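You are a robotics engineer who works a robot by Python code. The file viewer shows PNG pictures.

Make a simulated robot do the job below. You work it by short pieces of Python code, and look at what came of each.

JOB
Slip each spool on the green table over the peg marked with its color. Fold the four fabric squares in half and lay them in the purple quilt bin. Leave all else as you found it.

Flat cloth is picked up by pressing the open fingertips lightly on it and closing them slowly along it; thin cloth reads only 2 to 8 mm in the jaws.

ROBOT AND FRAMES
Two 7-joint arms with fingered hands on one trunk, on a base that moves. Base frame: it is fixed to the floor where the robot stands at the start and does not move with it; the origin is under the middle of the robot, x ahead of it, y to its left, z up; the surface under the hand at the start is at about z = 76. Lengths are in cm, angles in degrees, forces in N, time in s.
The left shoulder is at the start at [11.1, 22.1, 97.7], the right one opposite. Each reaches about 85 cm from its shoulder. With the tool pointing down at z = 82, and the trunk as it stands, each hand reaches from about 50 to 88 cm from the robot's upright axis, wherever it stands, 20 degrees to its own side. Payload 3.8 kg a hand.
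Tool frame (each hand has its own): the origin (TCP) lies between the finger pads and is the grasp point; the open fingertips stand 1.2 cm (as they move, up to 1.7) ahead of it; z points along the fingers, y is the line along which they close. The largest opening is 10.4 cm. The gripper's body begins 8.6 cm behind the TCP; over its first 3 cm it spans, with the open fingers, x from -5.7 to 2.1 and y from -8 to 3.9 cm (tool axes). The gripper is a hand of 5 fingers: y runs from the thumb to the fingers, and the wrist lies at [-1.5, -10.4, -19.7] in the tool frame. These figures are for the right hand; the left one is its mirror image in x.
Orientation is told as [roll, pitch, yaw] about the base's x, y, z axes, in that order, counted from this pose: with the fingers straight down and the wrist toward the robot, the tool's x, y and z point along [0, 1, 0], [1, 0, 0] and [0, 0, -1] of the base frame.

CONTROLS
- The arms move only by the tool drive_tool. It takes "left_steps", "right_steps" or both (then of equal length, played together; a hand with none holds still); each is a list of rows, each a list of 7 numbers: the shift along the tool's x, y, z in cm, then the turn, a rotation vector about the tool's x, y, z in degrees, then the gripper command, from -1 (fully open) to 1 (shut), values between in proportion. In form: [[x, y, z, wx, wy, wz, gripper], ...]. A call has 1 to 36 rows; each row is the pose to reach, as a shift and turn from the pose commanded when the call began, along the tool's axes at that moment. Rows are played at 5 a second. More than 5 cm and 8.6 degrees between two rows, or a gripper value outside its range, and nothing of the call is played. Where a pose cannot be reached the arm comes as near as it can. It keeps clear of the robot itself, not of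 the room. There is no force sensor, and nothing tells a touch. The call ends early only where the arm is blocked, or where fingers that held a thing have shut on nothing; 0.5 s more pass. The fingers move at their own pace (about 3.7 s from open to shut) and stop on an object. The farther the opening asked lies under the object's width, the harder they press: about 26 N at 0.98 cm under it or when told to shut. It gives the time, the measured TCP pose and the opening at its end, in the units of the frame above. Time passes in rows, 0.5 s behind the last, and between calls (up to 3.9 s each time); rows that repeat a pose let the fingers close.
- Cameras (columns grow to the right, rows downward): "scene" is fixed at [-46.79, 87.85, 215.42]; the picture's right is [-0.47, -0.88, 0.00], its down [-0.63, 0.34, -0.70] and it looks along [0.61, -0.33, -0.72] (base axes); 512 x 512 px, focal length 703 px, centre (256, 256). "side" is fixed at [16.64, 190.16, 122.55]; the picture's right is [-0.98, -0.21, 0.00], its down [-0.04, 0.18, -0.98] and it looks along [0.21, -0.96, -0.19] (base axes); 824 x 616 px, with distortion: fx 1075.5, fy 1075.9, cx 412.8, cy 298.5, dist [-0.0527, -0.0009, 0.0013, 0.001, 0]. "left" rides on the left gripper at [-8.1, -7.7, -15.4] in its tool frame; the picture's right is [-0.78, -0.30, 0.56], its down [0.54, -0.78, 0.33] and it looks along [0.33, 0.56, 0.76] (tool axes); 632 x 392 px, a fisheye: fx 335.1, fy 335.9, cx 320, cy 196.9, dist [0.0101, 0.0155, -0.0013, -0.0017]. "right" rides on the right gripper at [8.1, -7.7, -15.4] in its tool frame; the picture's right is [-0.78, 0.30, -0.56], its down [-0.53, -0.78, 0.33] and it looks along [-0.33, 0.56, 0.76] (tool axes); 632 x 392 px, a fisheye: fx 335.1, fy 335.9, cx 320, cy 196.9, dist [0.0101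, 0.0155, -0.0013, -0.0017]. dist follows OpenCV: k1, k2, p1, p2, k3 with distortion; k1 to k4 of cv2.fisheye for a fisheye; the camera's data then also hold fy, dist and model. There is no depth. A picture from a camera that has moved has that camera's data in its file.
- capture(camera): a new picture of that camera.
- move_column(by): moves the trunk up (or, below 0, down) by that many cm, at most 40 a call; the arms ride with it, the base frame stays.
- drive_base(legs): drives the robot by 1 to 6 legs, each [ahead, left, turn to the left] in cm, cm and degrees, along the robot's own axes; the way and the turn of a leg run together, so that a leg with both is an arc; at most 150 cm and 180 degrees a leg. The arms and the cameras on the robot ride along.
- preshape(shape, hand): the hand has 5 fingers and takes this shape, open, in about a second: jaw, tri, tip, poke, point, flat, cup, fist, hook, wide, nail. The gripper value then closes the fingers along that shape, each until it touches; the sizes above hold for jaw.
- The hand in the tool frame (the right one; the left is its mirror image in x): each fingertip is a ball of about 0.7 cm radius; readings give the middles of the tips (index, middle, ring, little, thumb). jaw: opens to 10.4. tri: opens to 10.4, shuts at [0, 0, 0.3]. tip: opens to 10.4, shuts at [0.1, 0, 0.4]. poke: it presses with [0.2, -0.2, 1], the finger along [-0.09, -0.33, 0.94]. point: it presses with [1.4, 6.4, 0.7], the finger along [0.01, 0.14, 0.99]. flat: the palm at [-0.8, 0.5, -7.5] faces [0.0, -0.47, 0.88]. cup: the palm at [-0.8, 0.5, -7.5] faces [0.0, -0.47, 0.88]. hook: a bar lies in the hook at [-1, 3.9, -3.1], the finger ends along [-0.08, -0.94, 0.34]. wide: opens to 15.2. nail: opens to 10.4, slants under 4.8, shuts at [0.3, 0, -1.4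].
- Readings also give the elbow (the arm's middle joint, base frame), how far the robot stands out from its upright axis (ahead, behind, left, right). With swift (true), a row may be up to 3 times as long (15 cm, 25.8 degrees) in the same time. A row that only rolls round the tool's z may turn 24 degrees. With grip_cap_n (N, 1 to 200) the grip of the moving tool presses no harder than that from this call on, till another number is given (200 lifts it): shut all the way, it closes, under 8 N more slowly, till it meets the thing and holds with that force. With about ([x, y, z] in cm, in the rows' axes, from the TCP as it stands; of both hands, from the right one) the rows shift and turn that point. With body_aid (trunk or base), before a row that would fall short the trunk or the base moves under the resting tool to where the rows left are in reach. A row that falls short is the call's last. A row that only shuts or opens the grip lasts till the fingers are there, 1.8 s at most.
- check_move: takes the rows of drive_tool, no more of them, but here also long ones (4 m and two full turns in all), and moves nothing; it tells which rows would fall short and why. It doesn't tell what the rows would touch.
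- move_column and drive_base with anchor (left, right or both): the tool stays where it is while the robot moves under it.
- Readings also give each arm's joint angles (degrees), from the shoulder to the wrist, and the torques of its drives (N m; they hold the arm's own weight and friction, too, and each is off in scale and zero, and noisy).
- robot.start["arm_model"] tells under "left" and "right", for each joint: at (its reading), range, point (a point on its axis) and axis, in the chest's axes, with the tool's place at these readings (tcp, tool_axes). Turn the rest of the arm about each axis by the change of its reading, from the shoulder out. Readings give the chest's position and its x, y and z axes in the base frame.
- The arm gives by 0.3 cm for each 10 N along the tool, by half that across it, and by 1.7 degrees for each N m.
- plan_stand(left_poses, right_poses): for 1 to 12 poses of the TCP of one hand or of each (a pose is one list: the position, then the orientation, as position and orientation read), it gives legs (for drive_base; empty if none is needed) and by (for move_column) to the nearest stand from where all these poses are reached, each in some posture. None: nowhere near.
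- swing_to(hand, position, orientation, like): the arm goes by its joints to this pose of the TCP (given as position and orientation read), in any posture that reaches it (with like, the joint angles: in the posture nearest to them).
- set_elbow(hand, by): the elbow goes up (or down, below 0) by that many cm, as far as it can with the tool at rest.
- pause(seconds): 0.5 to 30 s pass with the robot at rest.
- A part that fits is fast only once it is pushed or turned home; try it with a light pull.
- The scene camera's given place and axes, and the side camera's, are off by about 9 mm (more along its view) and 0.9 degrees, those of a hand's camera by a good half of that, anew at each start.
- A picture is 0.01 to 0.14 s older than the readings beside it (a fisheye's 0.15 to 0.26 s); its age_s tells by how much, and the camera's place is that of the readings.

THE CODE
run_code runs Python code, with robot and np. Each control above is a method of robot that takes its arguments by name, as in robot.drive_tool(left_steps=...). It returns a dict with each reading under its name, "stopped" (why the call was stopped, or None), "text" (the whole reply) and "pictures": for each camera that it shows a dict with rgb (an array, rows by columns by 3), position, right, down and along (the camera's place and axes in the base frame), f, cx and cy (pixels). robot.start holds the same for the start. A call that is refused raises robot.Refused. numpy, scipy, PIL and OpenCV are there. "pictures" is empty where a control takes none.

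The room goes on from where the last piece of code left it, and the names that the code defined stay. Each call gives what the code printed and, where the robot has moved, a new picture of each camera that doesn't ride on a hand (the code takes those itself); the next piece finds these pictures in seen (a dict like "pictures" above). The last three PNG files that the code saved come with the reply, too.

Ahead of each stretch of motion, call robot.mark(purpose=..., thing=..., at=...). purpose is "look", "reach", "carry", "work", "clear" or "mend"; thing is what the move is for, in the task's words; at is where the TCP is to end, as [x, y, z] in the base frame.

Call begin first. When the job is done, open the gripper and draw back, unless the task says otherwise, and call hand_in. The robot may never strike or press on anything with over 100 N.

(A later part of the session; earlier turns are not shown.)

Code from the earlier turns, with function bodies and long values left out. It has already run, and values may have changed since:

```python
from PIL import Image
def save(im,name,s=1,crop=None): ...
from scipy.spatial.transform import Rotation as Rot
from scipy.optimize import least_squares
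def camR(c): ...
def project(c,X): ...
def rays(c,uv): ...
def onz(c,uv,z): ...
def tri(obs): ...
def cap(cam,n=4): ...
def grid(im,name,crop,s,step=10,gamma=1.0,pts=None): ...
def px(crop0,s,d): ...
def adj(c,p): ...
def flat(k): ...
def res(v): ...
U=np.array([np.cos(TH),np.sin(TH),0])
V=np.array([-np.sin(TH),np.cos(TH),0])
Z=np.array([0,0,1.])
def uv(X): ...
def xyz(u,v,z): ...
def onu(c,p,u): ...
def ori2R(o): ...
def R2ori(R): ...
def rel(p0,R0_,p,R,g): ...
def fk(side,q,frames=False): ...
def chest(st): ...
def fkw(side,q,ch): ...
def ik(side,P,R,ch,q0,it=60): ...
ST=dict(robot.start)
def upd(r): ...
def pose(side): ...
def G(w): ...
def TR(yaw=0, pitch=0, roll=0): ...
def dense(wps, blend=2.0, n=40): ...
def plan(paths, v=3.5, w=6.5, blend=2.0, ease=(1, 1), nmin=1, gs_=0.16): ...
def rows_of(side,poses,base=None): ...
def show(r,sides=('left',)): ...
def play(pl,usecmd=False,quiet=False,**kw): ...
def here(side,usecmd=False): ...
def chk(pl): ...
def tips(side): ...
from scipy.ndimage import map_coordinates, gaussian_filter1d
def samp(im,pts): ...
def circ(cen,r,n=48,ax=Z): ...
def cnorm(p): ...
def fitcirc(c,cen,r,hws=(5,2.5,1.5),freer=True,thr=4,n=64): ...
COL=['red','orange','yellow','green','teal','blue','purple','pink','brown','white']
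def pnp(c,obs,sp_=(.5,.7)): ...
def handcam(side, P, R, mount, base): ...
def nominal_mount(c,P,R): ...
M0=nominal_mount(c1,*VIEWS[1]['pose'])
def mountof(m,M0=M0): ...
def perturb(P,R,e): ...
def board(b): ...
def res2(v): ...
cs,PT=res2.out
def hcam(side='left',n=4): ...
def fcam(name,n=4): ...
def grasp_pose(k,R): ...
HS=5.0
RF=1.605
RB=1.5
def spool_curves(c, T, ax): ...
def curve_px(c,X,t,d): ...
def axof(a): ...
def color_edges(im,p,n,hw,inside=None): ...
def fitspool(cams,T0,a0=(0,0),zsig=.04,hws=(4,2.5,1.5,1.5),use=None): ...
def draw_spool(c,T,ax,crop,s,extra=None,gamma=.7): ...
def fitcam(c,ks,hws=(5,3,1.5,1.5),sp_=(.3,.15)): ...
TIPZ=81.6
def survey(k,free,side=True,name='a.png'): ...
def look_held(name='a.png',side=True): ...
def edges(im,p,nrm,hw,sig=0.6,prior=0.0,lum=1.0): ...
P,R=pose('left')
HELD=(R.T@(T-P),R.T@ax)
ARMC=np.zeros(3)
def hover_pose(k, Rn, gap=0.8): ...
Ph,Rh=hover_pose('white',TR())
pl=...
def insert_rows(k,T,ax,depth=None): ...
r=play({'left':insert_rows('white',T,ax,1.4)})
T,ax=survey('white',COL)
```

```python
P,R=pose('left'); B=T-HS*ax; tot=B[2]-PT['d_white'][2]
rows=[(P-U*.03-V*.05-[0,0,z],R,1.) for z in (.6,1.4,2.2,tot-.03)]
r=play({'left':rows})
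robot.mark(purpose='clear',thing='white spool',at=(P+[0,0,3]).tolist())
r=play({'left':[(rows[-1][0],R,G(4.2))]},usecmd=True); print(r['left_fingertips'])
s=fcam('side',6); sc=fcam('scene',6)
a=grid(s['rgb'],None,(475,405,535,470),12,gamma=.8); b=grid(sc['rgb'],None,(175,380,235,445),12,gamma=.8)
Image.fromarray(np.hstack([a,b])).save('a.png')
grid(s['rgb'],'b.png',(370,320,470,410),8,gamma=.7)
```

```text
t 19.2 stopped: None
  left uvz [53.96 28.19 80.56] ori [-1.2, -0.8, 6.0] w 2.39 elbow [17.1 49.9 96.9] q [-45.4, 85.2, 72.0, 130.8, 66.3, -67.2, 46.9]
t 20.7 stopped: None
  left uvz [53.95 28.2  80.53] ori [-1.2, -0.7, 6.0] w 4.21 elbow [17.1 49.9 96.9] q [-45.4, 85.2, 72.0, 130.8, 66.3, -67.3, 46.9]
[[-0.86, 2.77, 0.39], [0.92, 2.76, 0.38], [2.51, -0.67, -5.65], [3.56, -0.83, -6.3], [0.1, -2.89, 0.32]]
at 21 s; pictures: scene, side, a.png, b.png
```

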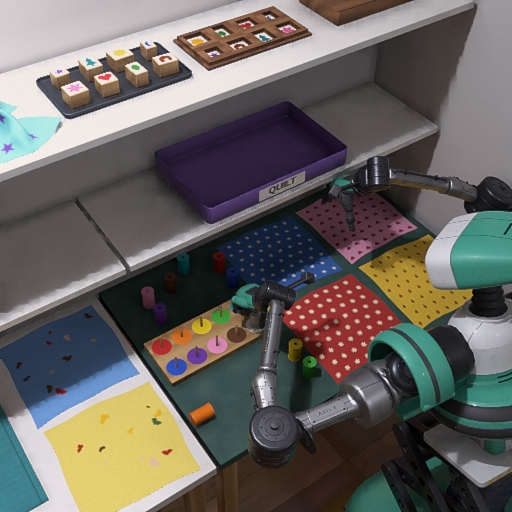

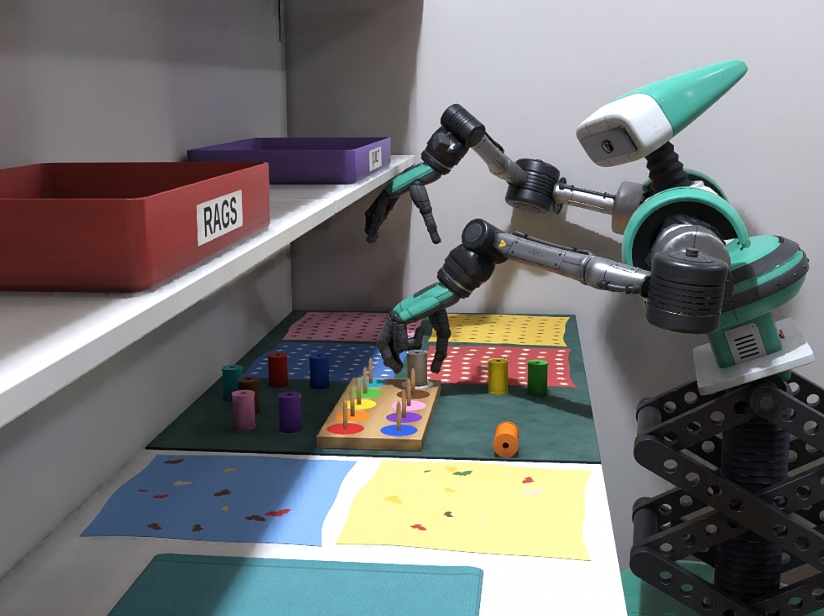

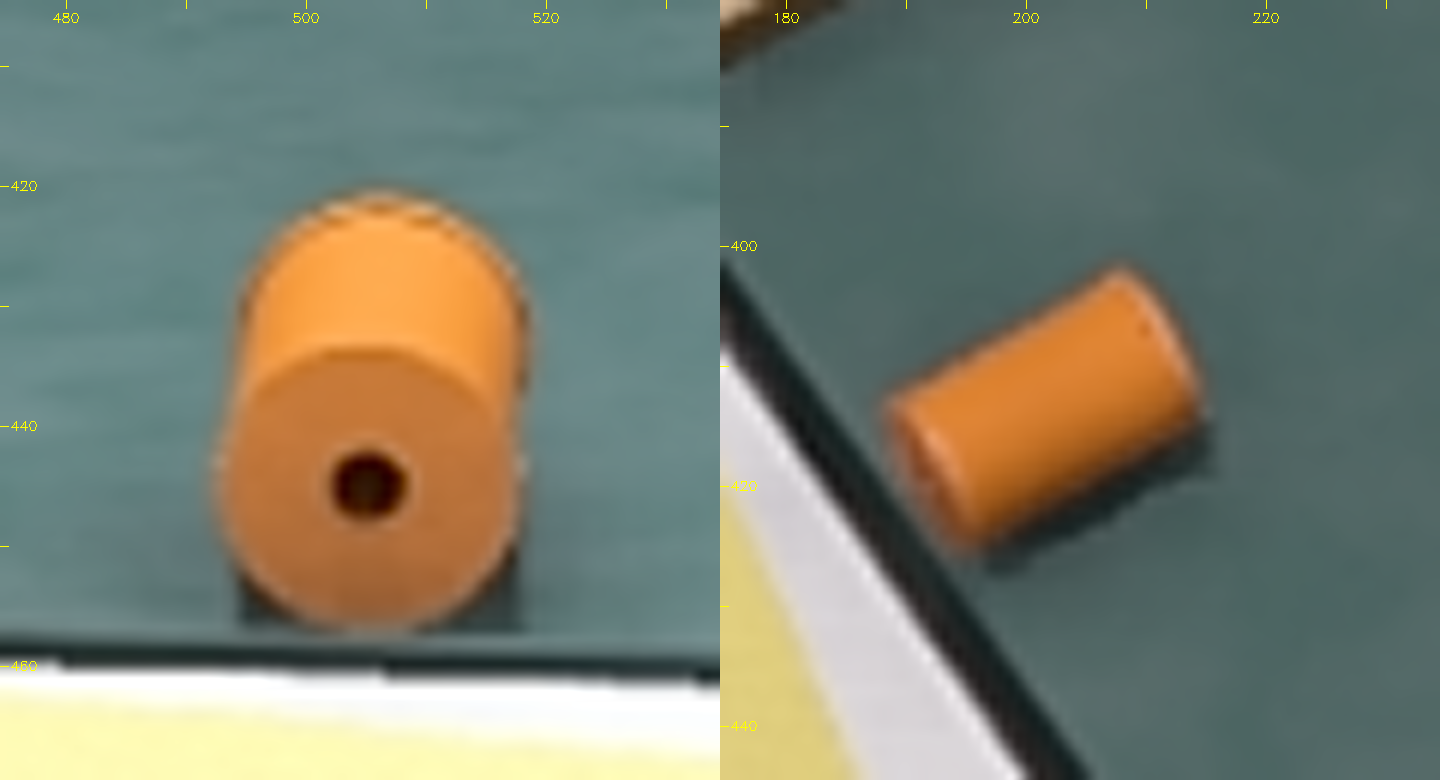

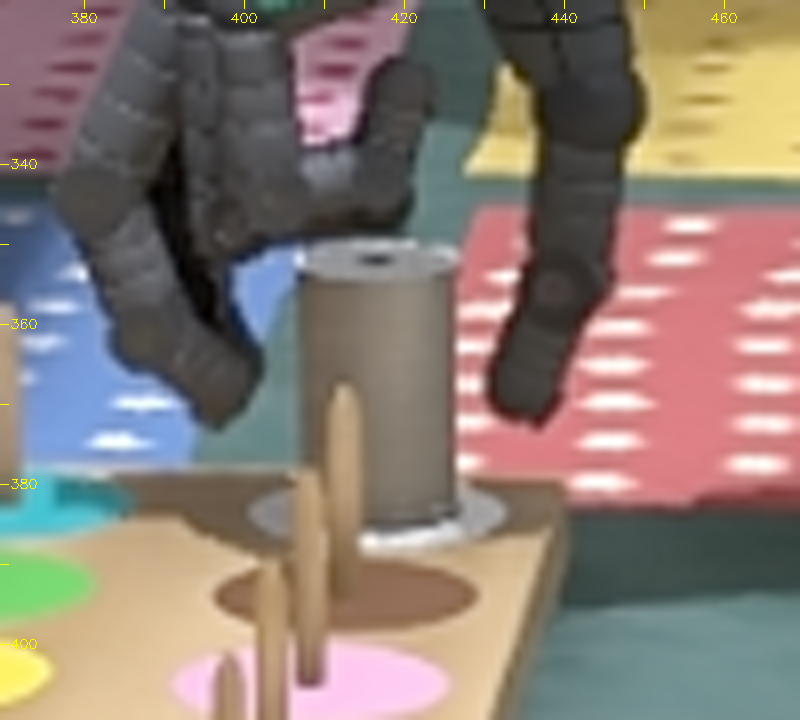

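```python
E1,e1=tri([(s,np.array([505.2,445.0])),(sc,np.array([191.6,419.2]))]); E2,e2=tri([(s,np.array([506.2,433.])),(sc,np.array([211.3,407.8]))])
print(uv(E1).round(2),e1,uv(E2).round(2),e2,np.linalg.norm(E1-E2))
Om=(E1+E2)/2; Om[2]=77.38; d=uv(E1-E2); oyaw=np.degrees(np.arctan2(-d[0],d[1])); print('centre',uv(Om).round(2),'yaw',oyaw)
Ro=TR(oyaw,0,-40); Po=Om-Ro@np.array([0,0,.35])
robot.mark(purpose='mend',thing='orange spool',at=Po.tolist())
P,R=pose('left')
pl=plan({'left':[here('left'),(P+[0,0,6],R,G(4.4)),(Po+[0,0,9]+U*3-V*3,TR(oyaw,0,-28),G(5.4)),(Po+[0,0,3.5],Ro,G(5.4))]},v=[2.2,3.5,2.2],blend=[0,2,4,0]); print(len(pl['left']),chk(pl))
Rfin=TR(-25,0,50); Pf=PT['d_orange']+[0,0,2.7]
q=ST['left_joint angles']
for nm,(p_,R_) in dict(grasp=(Po,Ro),mid=(xyz(50,48,87),TR(-10,0,5)),fin=(Pf,Rfin)).items():
    q,e=ik('left',p_,R_,chest(ST),q); pts=fkw('left',q,chest(ST))[2]; print(nm,q.round(0),round(e,2),'elbow',uv(pts[3]).round(0),'wrist',uv(pts[5]).round(0),'cam',uv(p_+R_@M0[0]).round(1))
print(chk({'left':[pl['left'][-1],(Po,Ro,0),(xyz(50,48,87),TR(-10,0,5),0),(Pf,Rfin,0)]}))
```

```text
[39.75 55.27 77.41] [array([-0.2, -0.2]), array([0. , 0.2])] [39.78 50.03 77.31] [array([-0.4, -0.3]), array([0.1, 0.3])] 5.231447495026248
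centre [39.76 52.65 77.38] yaw 0.39148608301456317
14 every row is in reach
grasp [-39.  52.  73.  88. 122. -80. -19.] 0.0 elbow [ 3. 47. 89.] wrist [29. 67. 92.] cam [32.  56.5 94.7]
mid [-49.  69.  91. 111.  89. -74.  -6.] 0.0 elbow [ 9. 50. 95.] wrist [ 40.  50. 107.] cam [ 40.8  40.  101.6]
fin [-61.  83.  76. 120.  32. -53.   7.] 0.0 elbow [16. 50. 97.] wrist [46. 37. 94.] cam [47.1 33.1 84. ]
every row is in reach
at 21 s; pictures: scene, side
```

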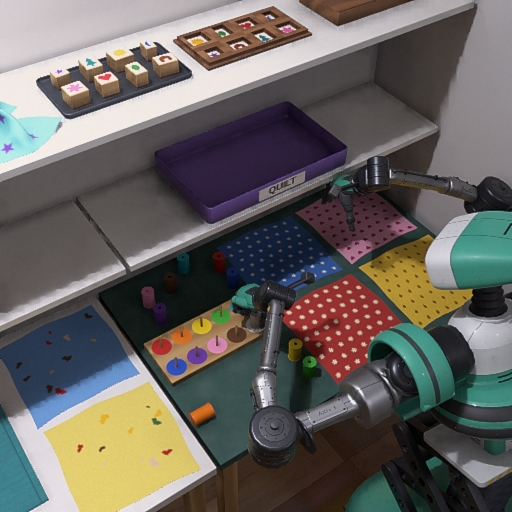

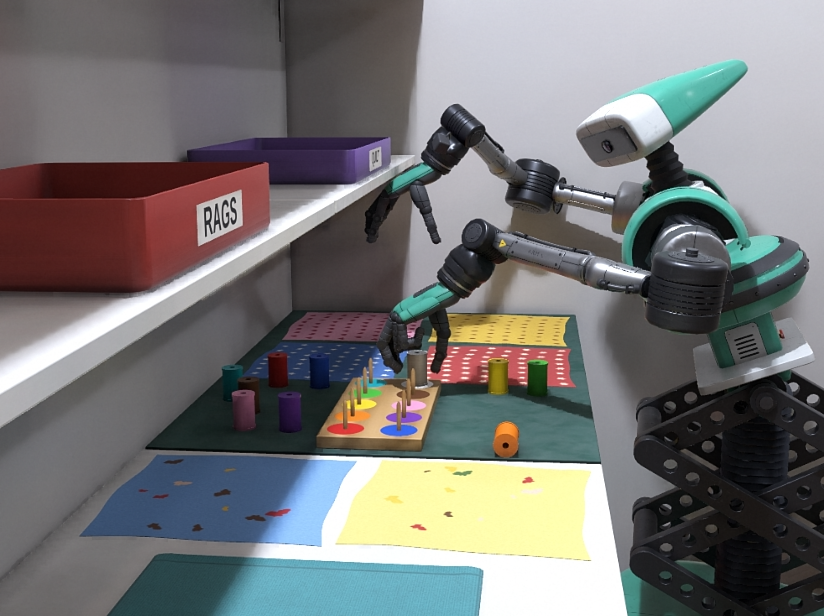

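```python
r=play(pl)
def spool_curves(c,T,ax):
    # general: the end nearer to the camera shows its face
    if (c['position']-(T-ax*HS/2))@ax<0: T=T-ax*HS; ax=-ax
    out=[]; vd=c['position']-T; hgt=vd@ax; vd=vd-ax*hgt; dist=np.linalg.norm(vd); vd/=dist; sd=np.cross(ax,vd)
    def ring(cen,r,a):
        d=np.cos(a)[:,None]*vd+np.sin(a)[:,None]*sd; t=-np.sin(a)[:,None]*vd+np.cos(a)[:,None]*sd
        return cen+r*d,t,d
    out.append(ring(T,RF,np.radians(np.arange(90,271,6.) if hgt>0 else np.arange(-90,91,6.))))
    out.append(ring(T,0.39,np.radians(np.arange(0,360,15.))))
    out.append(ring(T-ax*HS,RF,np.radians(np.arange(-72,73,6.))))
    for sg in (1,-1):
        a=sg*np.arccos(min(1,RB/dist)); d=np.cos(a)*vd+np.sin(a)*sd; h=np.linspace(.9,4.2,14)
        out.append((T-h[:,None]*ax+RB*d,np.tile(ax,(14,1)),np.tile(d,(14,1))))
    return [np.vstack([o[i] for o in out]) for i in range(3)]+[np.concatenate([np.full(len(o[0]),i) for i,o in enumerate(out)])]
axo=(E1-E2); axo[2]=0; axo/=np.linalg.norm(axo); To=Om+axo*HS/2
c=hcam(); ca,v,q=fitcam(c,COL); print('cam corr',uv(v[:3]).round(2),v[3:].round(2),q); s=fcam('side'); ps=project(s,Om)[0].astype(int)
Image.fromarray(np.hstack([draw_spool(c,To,axo,(260,170,460,370),4,tips('left')),draw_spool(s,To,axo,(ps[0]-50,ps[1]-70,ps[0]+50,ps[1]+30),8,tips('left'))])).save('a.png')
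```

```text
t 24.1 stopped: None
  left uvz [39.71 52.87 81.07] ori [-40.2, 0.0, 6.5] w 5.35 elbow [ 4.3 46.6 87.1] q [-29.7, 51.8, 75.8, 88.8, 115.2, -88.0, -12.7]
cam corr [-0.03  0.03  0.03] [-0.   -0.01 -0.18] {'red': 45, 'orange': 45, 'yellow': 42, 'green': 43, 'teal': 46, 'blue': 46, 'purple': 47, 'pink': 38, 'brown': 48, 'white': 34}
at 24 s; pictures: scene, side, a.png
```

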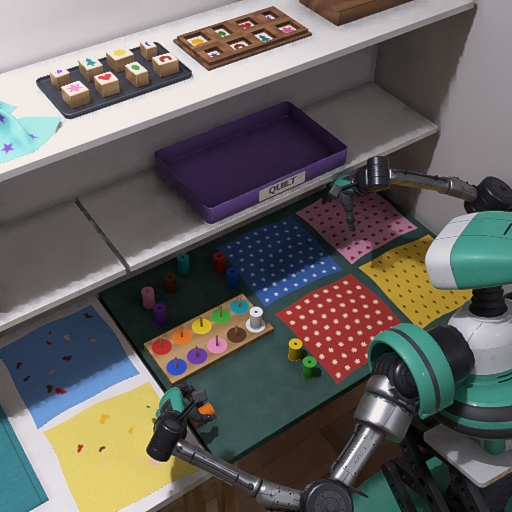

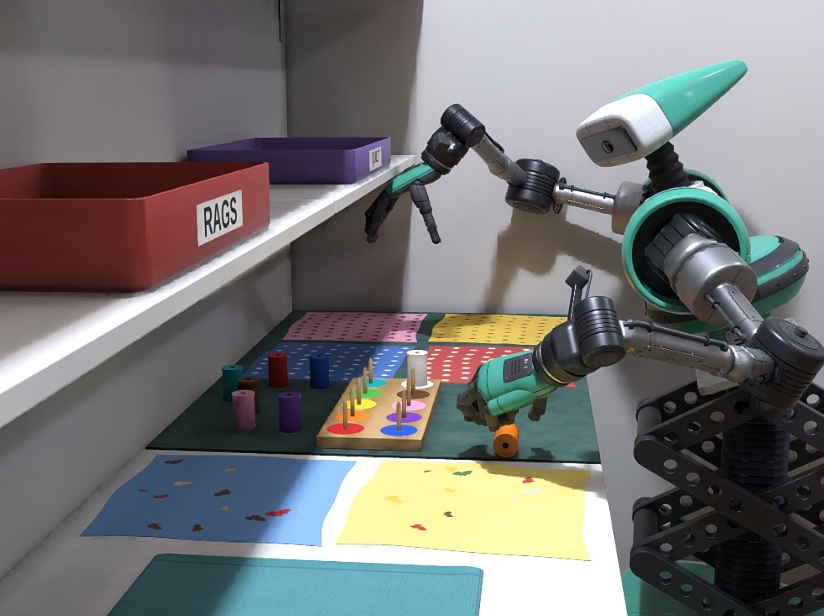

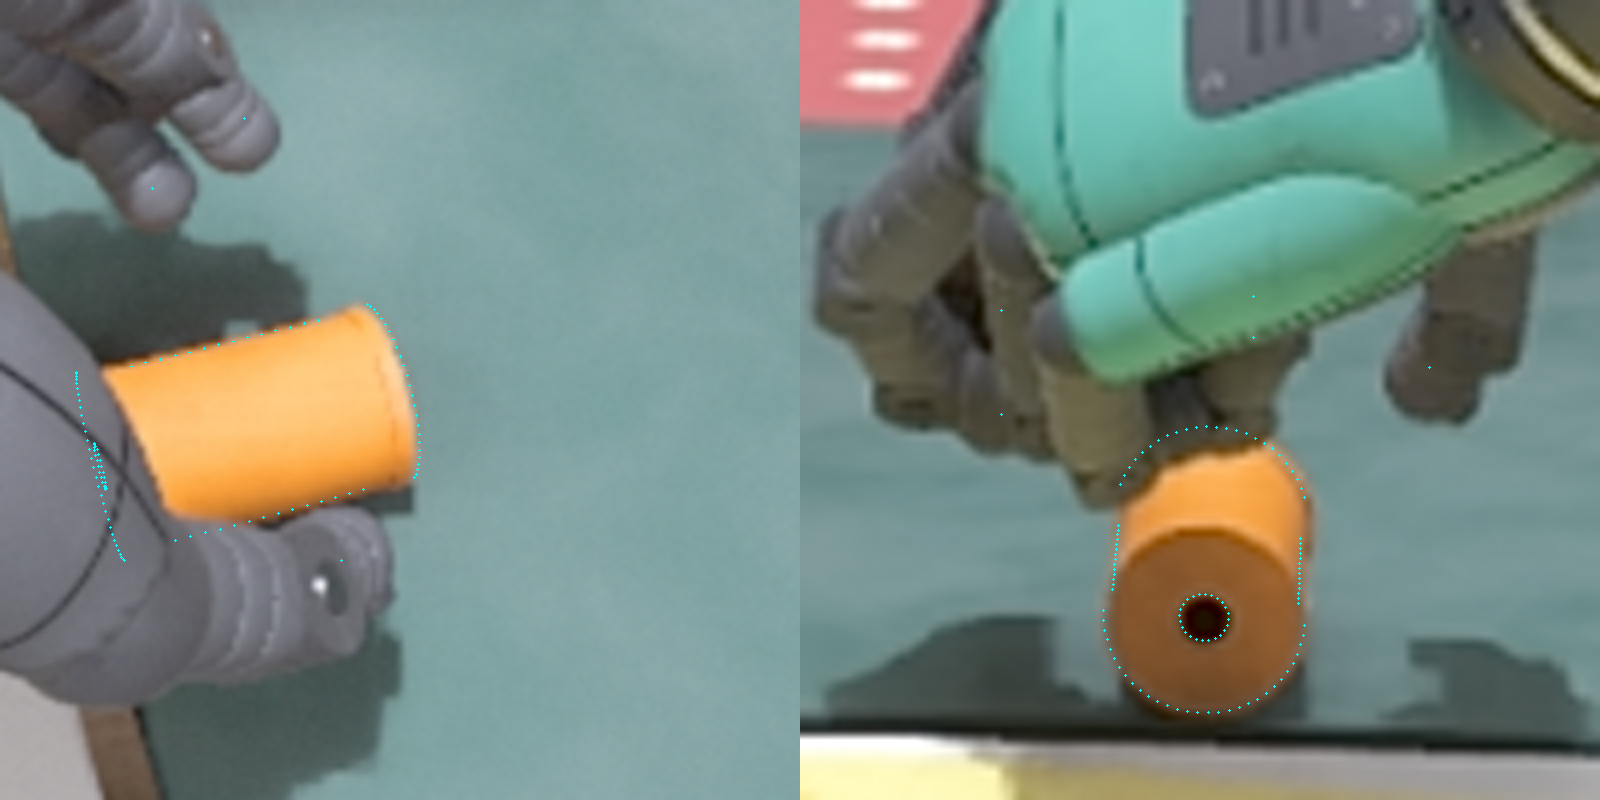

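```python
Pg=Po+U*0.0+[0,0,.05]
pl=plan({'left':[here('left'),(Pg,Ro,G(4.4))]},v=1.3); pl['left']+=[(Pg,Ro,1.0)]+[(Pg+[0,0,z],Ro,1.) for z in (.02,.06,.15,.35,.7,1.2,2.0)]
r=play(pl,grip_cap_n=16); print(r['left_fingertips'])
P,R=pose('left'); HELD=(Ro.T@(To-Pg),Ro.T@axo); T0=P+R@HELD[0]; ax0=R@HELD[1]
c=hcam(); s=fcam('side'); ps=project(s,P)[0].astype(int)
Image.fromarray(np.hstack([draw_spool(c,T0,ax0,(230,170,430,370),4,tips('left')),draw_spool(s,T0,ax0,(ps[0]-50,ps[1]-60,ps[0]+50,ps[1]+40),8,tips('left'))])).save('a.png')
```

```text
t 28.1 stopped: None
  left uvz [39.79 52.88 79.78] ori [-40.1, 0.1, 6.5] w 2.53 elbow [ 4.1 46.5 86.9] q [-29.9, 51.3, 74.1, 88.5, 115.2, -86.6, -14.2]
[[-0.76, 1.9, 0.4], [0.94, 2.03, 0.32], [2.49, -0.37, -6.55], [3.69, -0.58, -6.96], [-0.04, -2.01, 0.33]]
at 28 s; pictures: scene, side, a.png
```

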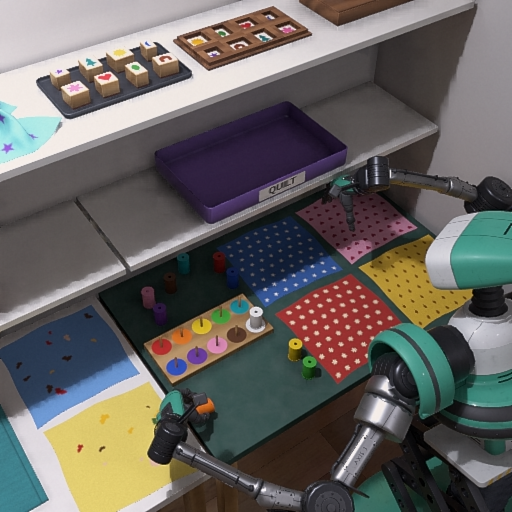

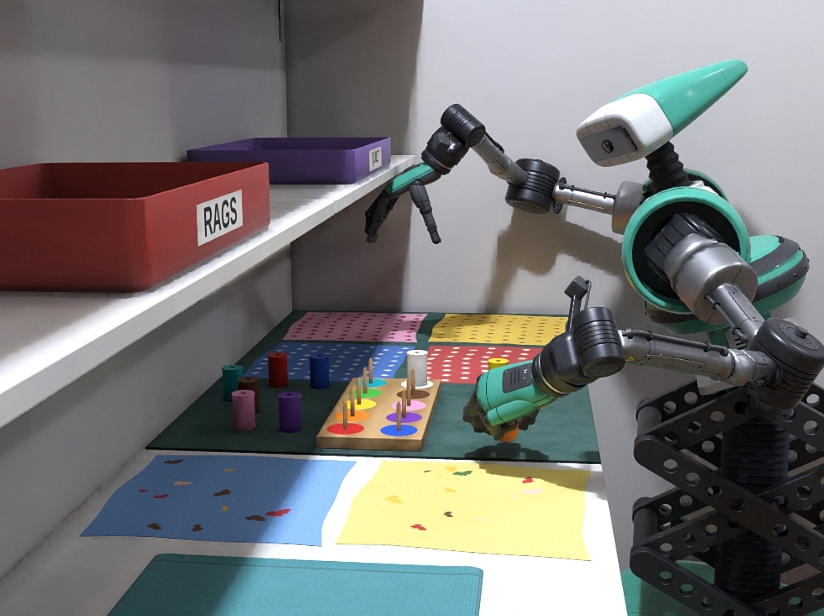

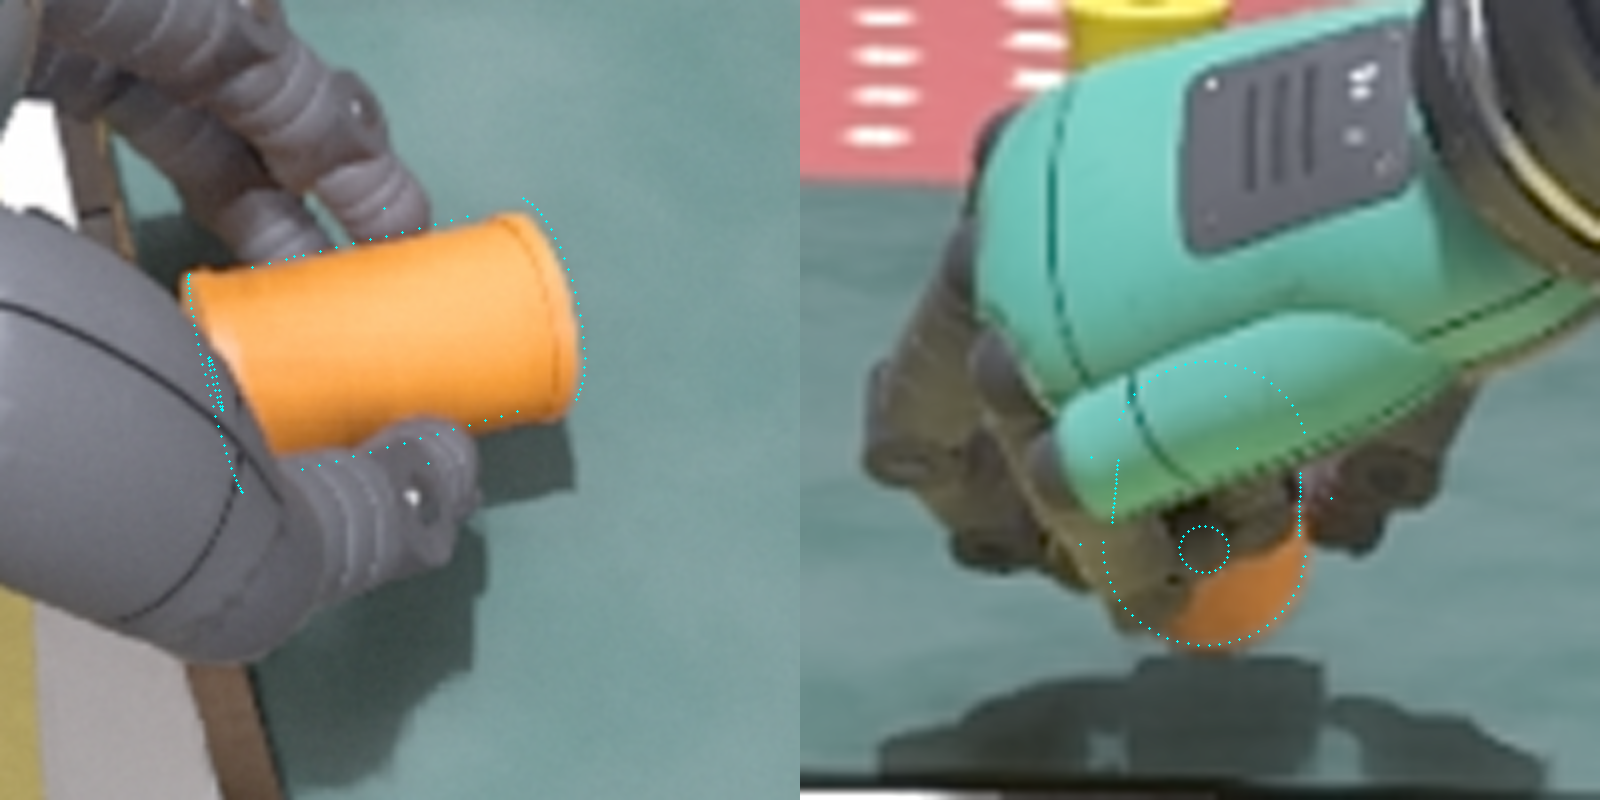

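```python
Ph,Rh=hover_pose('orange',TR(-25,0,50),gap=1.0); print(uv(Ph).round(2),R2ori(Rh).round(1))
robot.mark(purpose='carry',thing='orange spool',at=(Ph-[0,0,5]).tolist())
pl=plan({'left':[here('left'),(xyz(42,51.5,87.5),TR(-5,0,-12),1.),(Ph+[0,0,1.6]-U*2,TR(-23,0,45),1.),(Ph,Rh,1.)]},v=2.5,w=6.5,blend=[0,4,1.5,0]); print(len(pl['left']),chk(pl))
r=play(pl)
FREE=[k for k in COL if k!='white']
if not r['stopped']: T,ax=survey('orange',FREE)
```

```text
[61.12 44.98 85.32] [ 50.   0. -19.]
16 every row is in reach
t 32.2 stopped: None
  left uvz [61.09 44.89 85.42] ori [50.1, -0.1, -19.3] w 2.41 elbow [15.6 50.  96.2] q [-43.8, 81.9, 69.3, 121.0, 39.9, -59.7, -1.7]
cam corr [ 0.16 -0.1  -0.02] [0.14 0.12 0.19] {'red': 47, 'orange': 42, 'yellow': 39, 'green': 35, 'teal': 0, 'blue': 34, 'purple': 36, 'pink': 19, 'brown': 17}
 hand only: bottom-peg [0.15 0.27 5.08] tilt [ 2.6 -2.1] [[7, 1, 22, 10, 8]]
 both     : bottom-peg [0.01 0.11 5.16] tilt [ 1.4 -1.8] [[6, 4, 22, 10, 5], [0, 0, 0, 2, 10]] moved in hand [0.05 0.1  0.07]
at 32 s; pictures: scene, side, a.png
```

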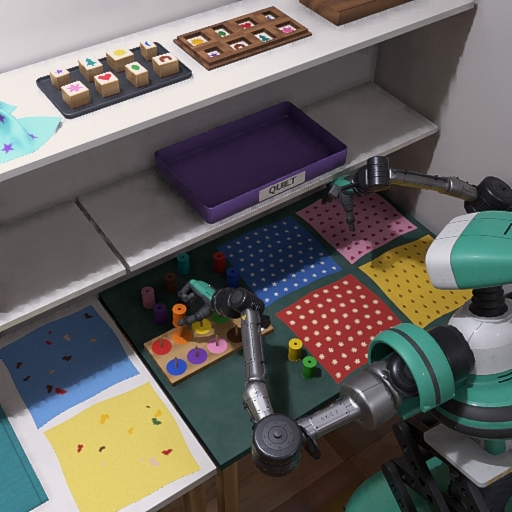

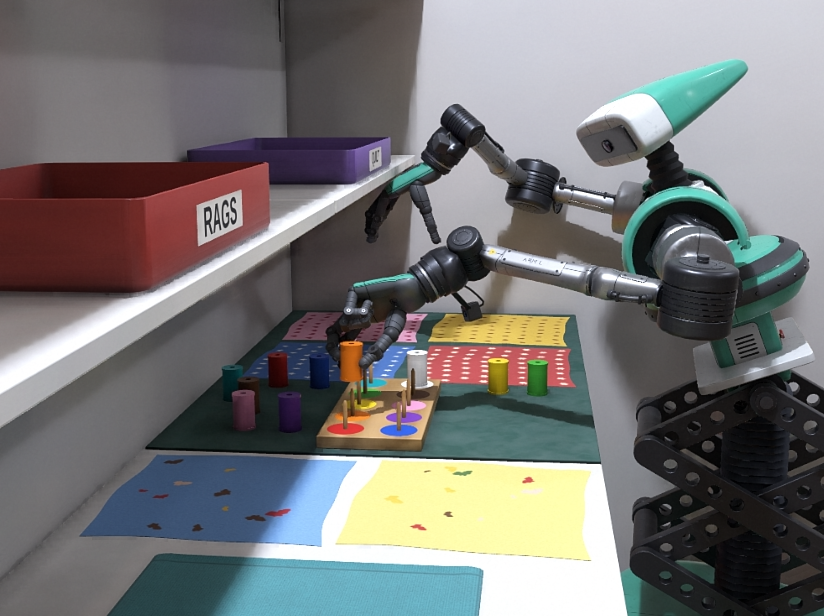

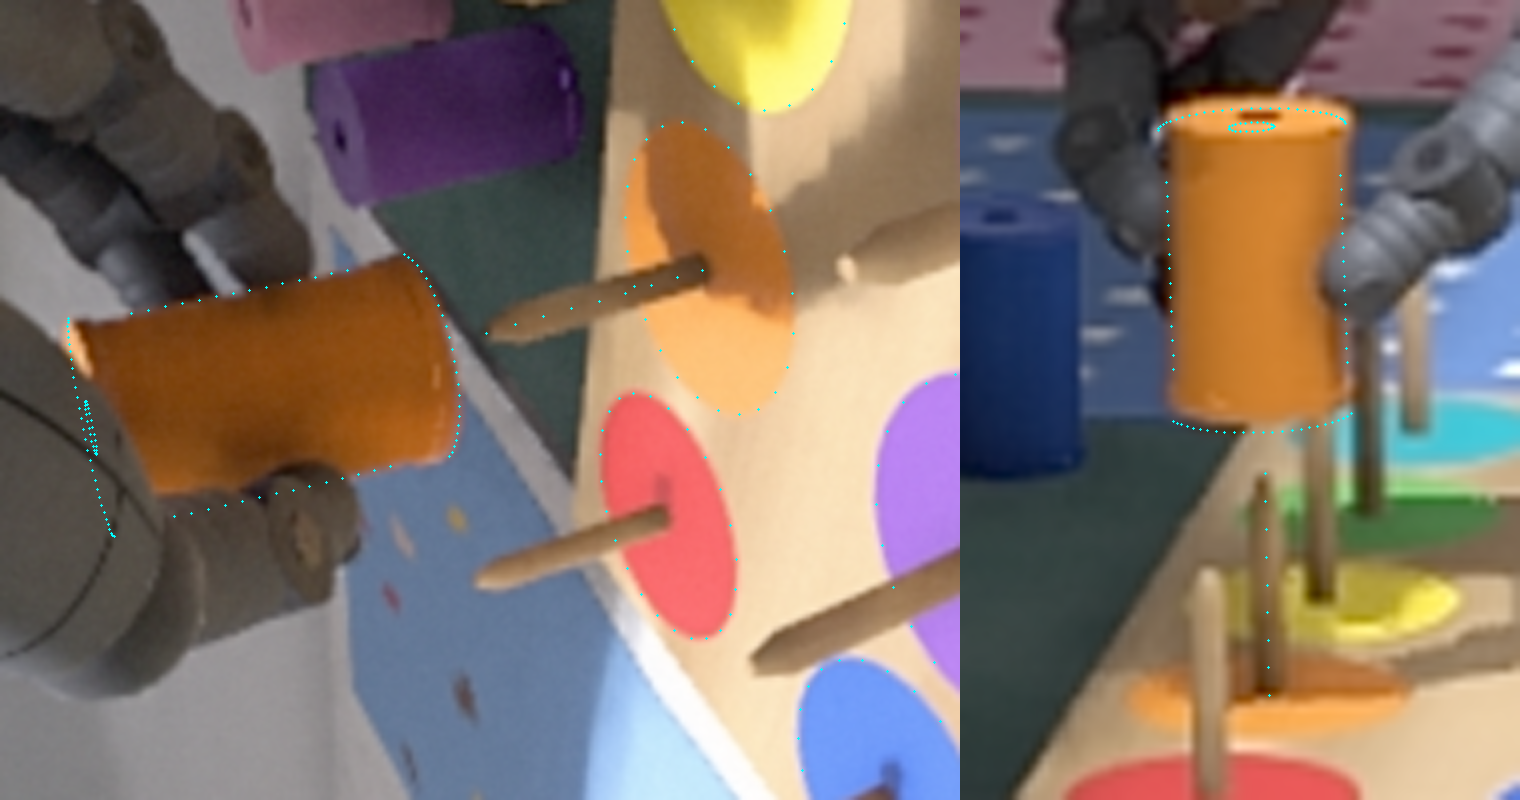

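```python
def fitspool(cams,T0,a0=(0,0),zsig=.04,hws=(4,2.5,1.5,1.5),skip=(),xysig=.5):
    v=np.r_[T0,a0]; a0=np.array(a0,float)
    for hw in hws:
        ob=[]
        for ci,c in enumerate(cams):
            X,t,d,kind=spool_curves(c,v[:3],axof(v[3:])); p,n=curve_px(c,X,t,d)
            fish=c.get('model')=='fisheye'
            im=255*(np.asarray(c['rgb'],float)/255)**.8
            e,g=edges(im,p,n,hw if fish else min(hw,2.5),prior=.6,lum=.6); m=g>2.0
            if not fish: m&=(kind!=1)
            for k_ in skip:
                if k_[0]==ci: m&=(kind!=k_[1])
            ob.append((c,e,n,m,kind))
        def f(v,split=False):
            r=[((project(c,spool_curves(c,v[:3],axof(v[3:5]))[0])-e)*n).sum(1)[m] for c,e,n,m,kind in ob]
            return r if split else np.concatenate(r)
        sc=max(.35,hw/3)
        def ff(v):
            r=f(v); r=np.sign(r)*sc*np.sqrt(np.log1p((r/sc)**2))
            return np.r_[r,(v[2]-T0[2])/zsig*.5,(v[:2]-T0[:2])/xysig*.5,(v[3:]-a0)*3]
        v=least_squares(ff,v).x
    rs=f(v,True); q=[[ (int((abs(r[o[4][o[3]]==k])<.6).sum())) for k in range(5)] for r,o in zip(rs,ob)]
    return v[:3],axof(v[3:]),q
c=hcam(n=6); ca,v,q=fitcam(c,[k for k in FREE if k!='teal']); s=fcam('side',6); sc=fcam('scene',6)
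for cams_ in ([ca,s],[ca,s,sc]):
    T,ax,q=fitspool(cams_,T-U*.1,(0,0),zsig=.5,skip=[(0,1)]); print('bottom-peg',uv(T-HS*ax-PT['d_orange']).round(2),'tilt',np.degrees(uv(ax))[:2].round(1),q)
pg=[PT['d_orange']+[0,0,h] for h in np.linspace(0,4,9)]
ps=project(s,T)[0].astype(int); p2=project(sc,T)[0].astype(int)
Image.fromarray(np.hstack([draw_spool(ca,T,ax,(270,170,450,370),4,pg),draw_spool(s,T,ax,(ps[0]-25,ps[1]-15,ps[0]+25,ps[1]+85),8,pg),draw_spool(sc,T,ax,(p2[0]-14,p2[1]-12,p2[0]+14,p2[1]+38),16,pg)])).save('a.png')
```

```text
bottom-peg [-0.05  0.07  5.25] tilt [ 0.6 -3.1] [[8, 0, 22, 9, 5], [14, 0, 21, 8, 13]]
bottom-peg [-0.03  0.1   5.25] tilt [ 0.7 -3.3] [[7, 0, 17, 9, 5], [11, 0, 21, 7, 14], [23, 0, 17, 6, 2]]
at 32 s; pictures: a.png
```

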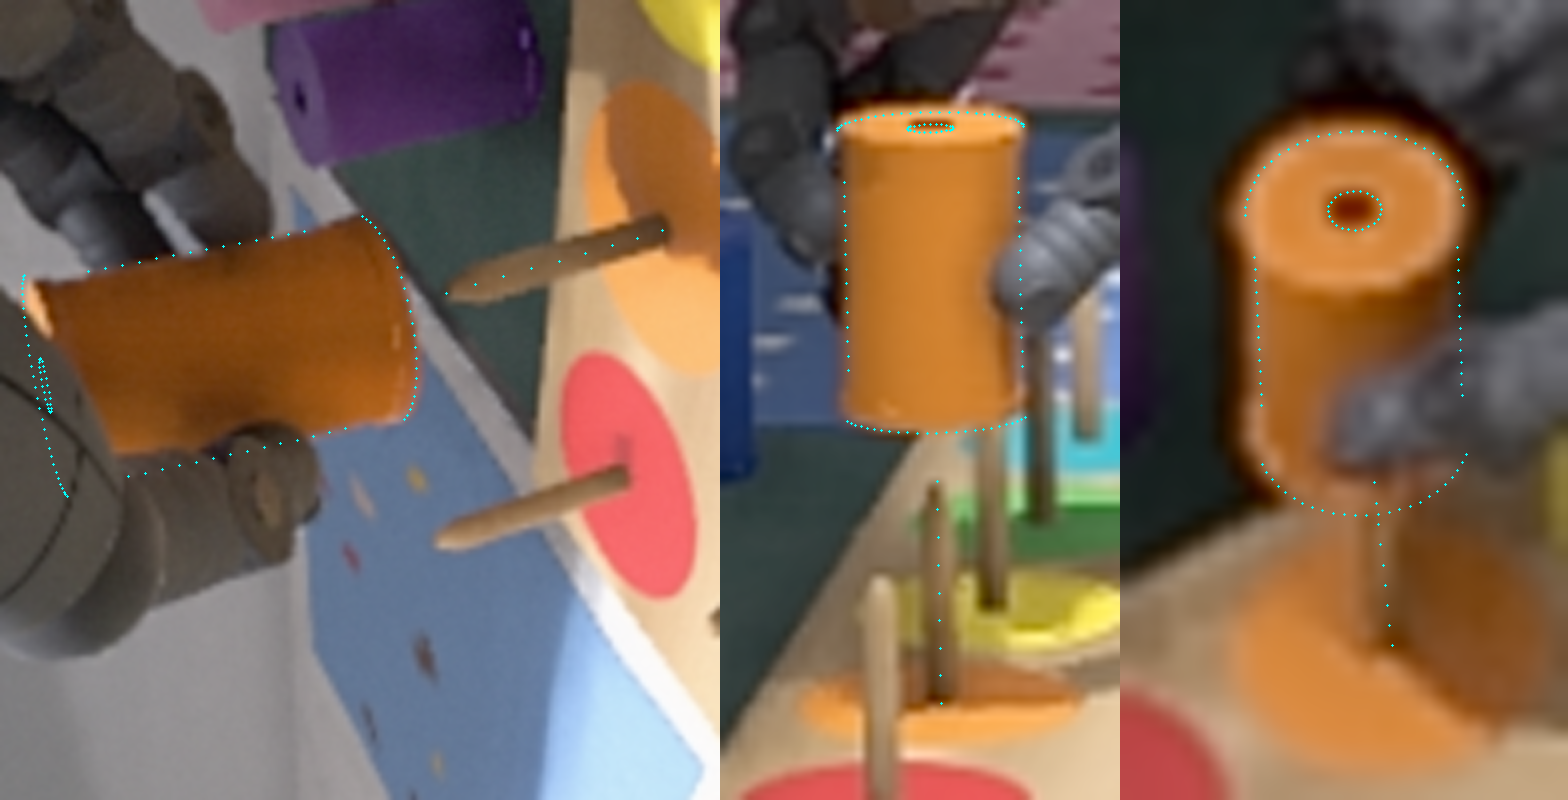

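```python
def insert(k,T,ax,tiltgain=1.0,openw=4.1):
    P,R=pose('left'); B=T-HS*ax; b=R.T@(B-P); gap=B[2]-TIPZ; tot=B[2]-PT['d_'+k][2]
    rv=np.cross(ax,Z); Rn=Rot.from_rotvec(rv*tiltgain).as_matrix()@R
    P1=np.r_[PT['d_'+k][:2],B[2]]-Rn@b
    zs=[.25*gap,.7*gap,gap+.2,gap+.7,gap+1.4,gap+2.2,gap+3.0,gap+3.6,tot-.05]
    robot.mark(purpose='carry',thing=k+' spool',at=(P1-[0,0,tot]).tolist())
    rows=[(P1-[0,0,z],Rn,1.) for z in zs]
    r=play({'left':rows})
    if r['stopped']: return r
    P2,R2=pose('left'); c=hcam(n=2); Tn=P2+R2@(R.T@(T-P)); an=R2@R.T@ax
    s=fcam('side',2); ps=project(s,Tn)[0].astype(int)
    Image.fromarray(np.hstack([draw_spool(c,Tn,an,(260,170,460,370),3),draw_spool(s,Tn,an,(ps[0]-40,ps[1]-25,ps[0]+40,ps[1]+50),8)])).save('b.png')
    print('short of the goal by',round(P2[2]-rows[-1][0][2],2))
    robot.mark(purpose='clear',thing=k+' spool',at=(P1+[0,0,1]).tolist())
    r=play({'left':[(rows[-1][0],Rn,G(openw))]},usecmd=True,quiet=True); FREE.remove(k); return r
grid(ca['rgb'],'a.png',(0,0,632,392),2,gamma=.7,step=20)
r=insert('orange',T,ax)
```

```text
t 34.4 stopped: None
  left uvz [61.06 44.95 80.28] ori [47.5, -2.3, -19.2] w 2.41 elbow [14.9 50.  95.6] q [-45.7, 80.5, 62.7, 120.2, 33.6, -52.3, 5.9]
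short of the goal by 0.04
at 36 s; pictures: scene, side, a.png, b.png
```

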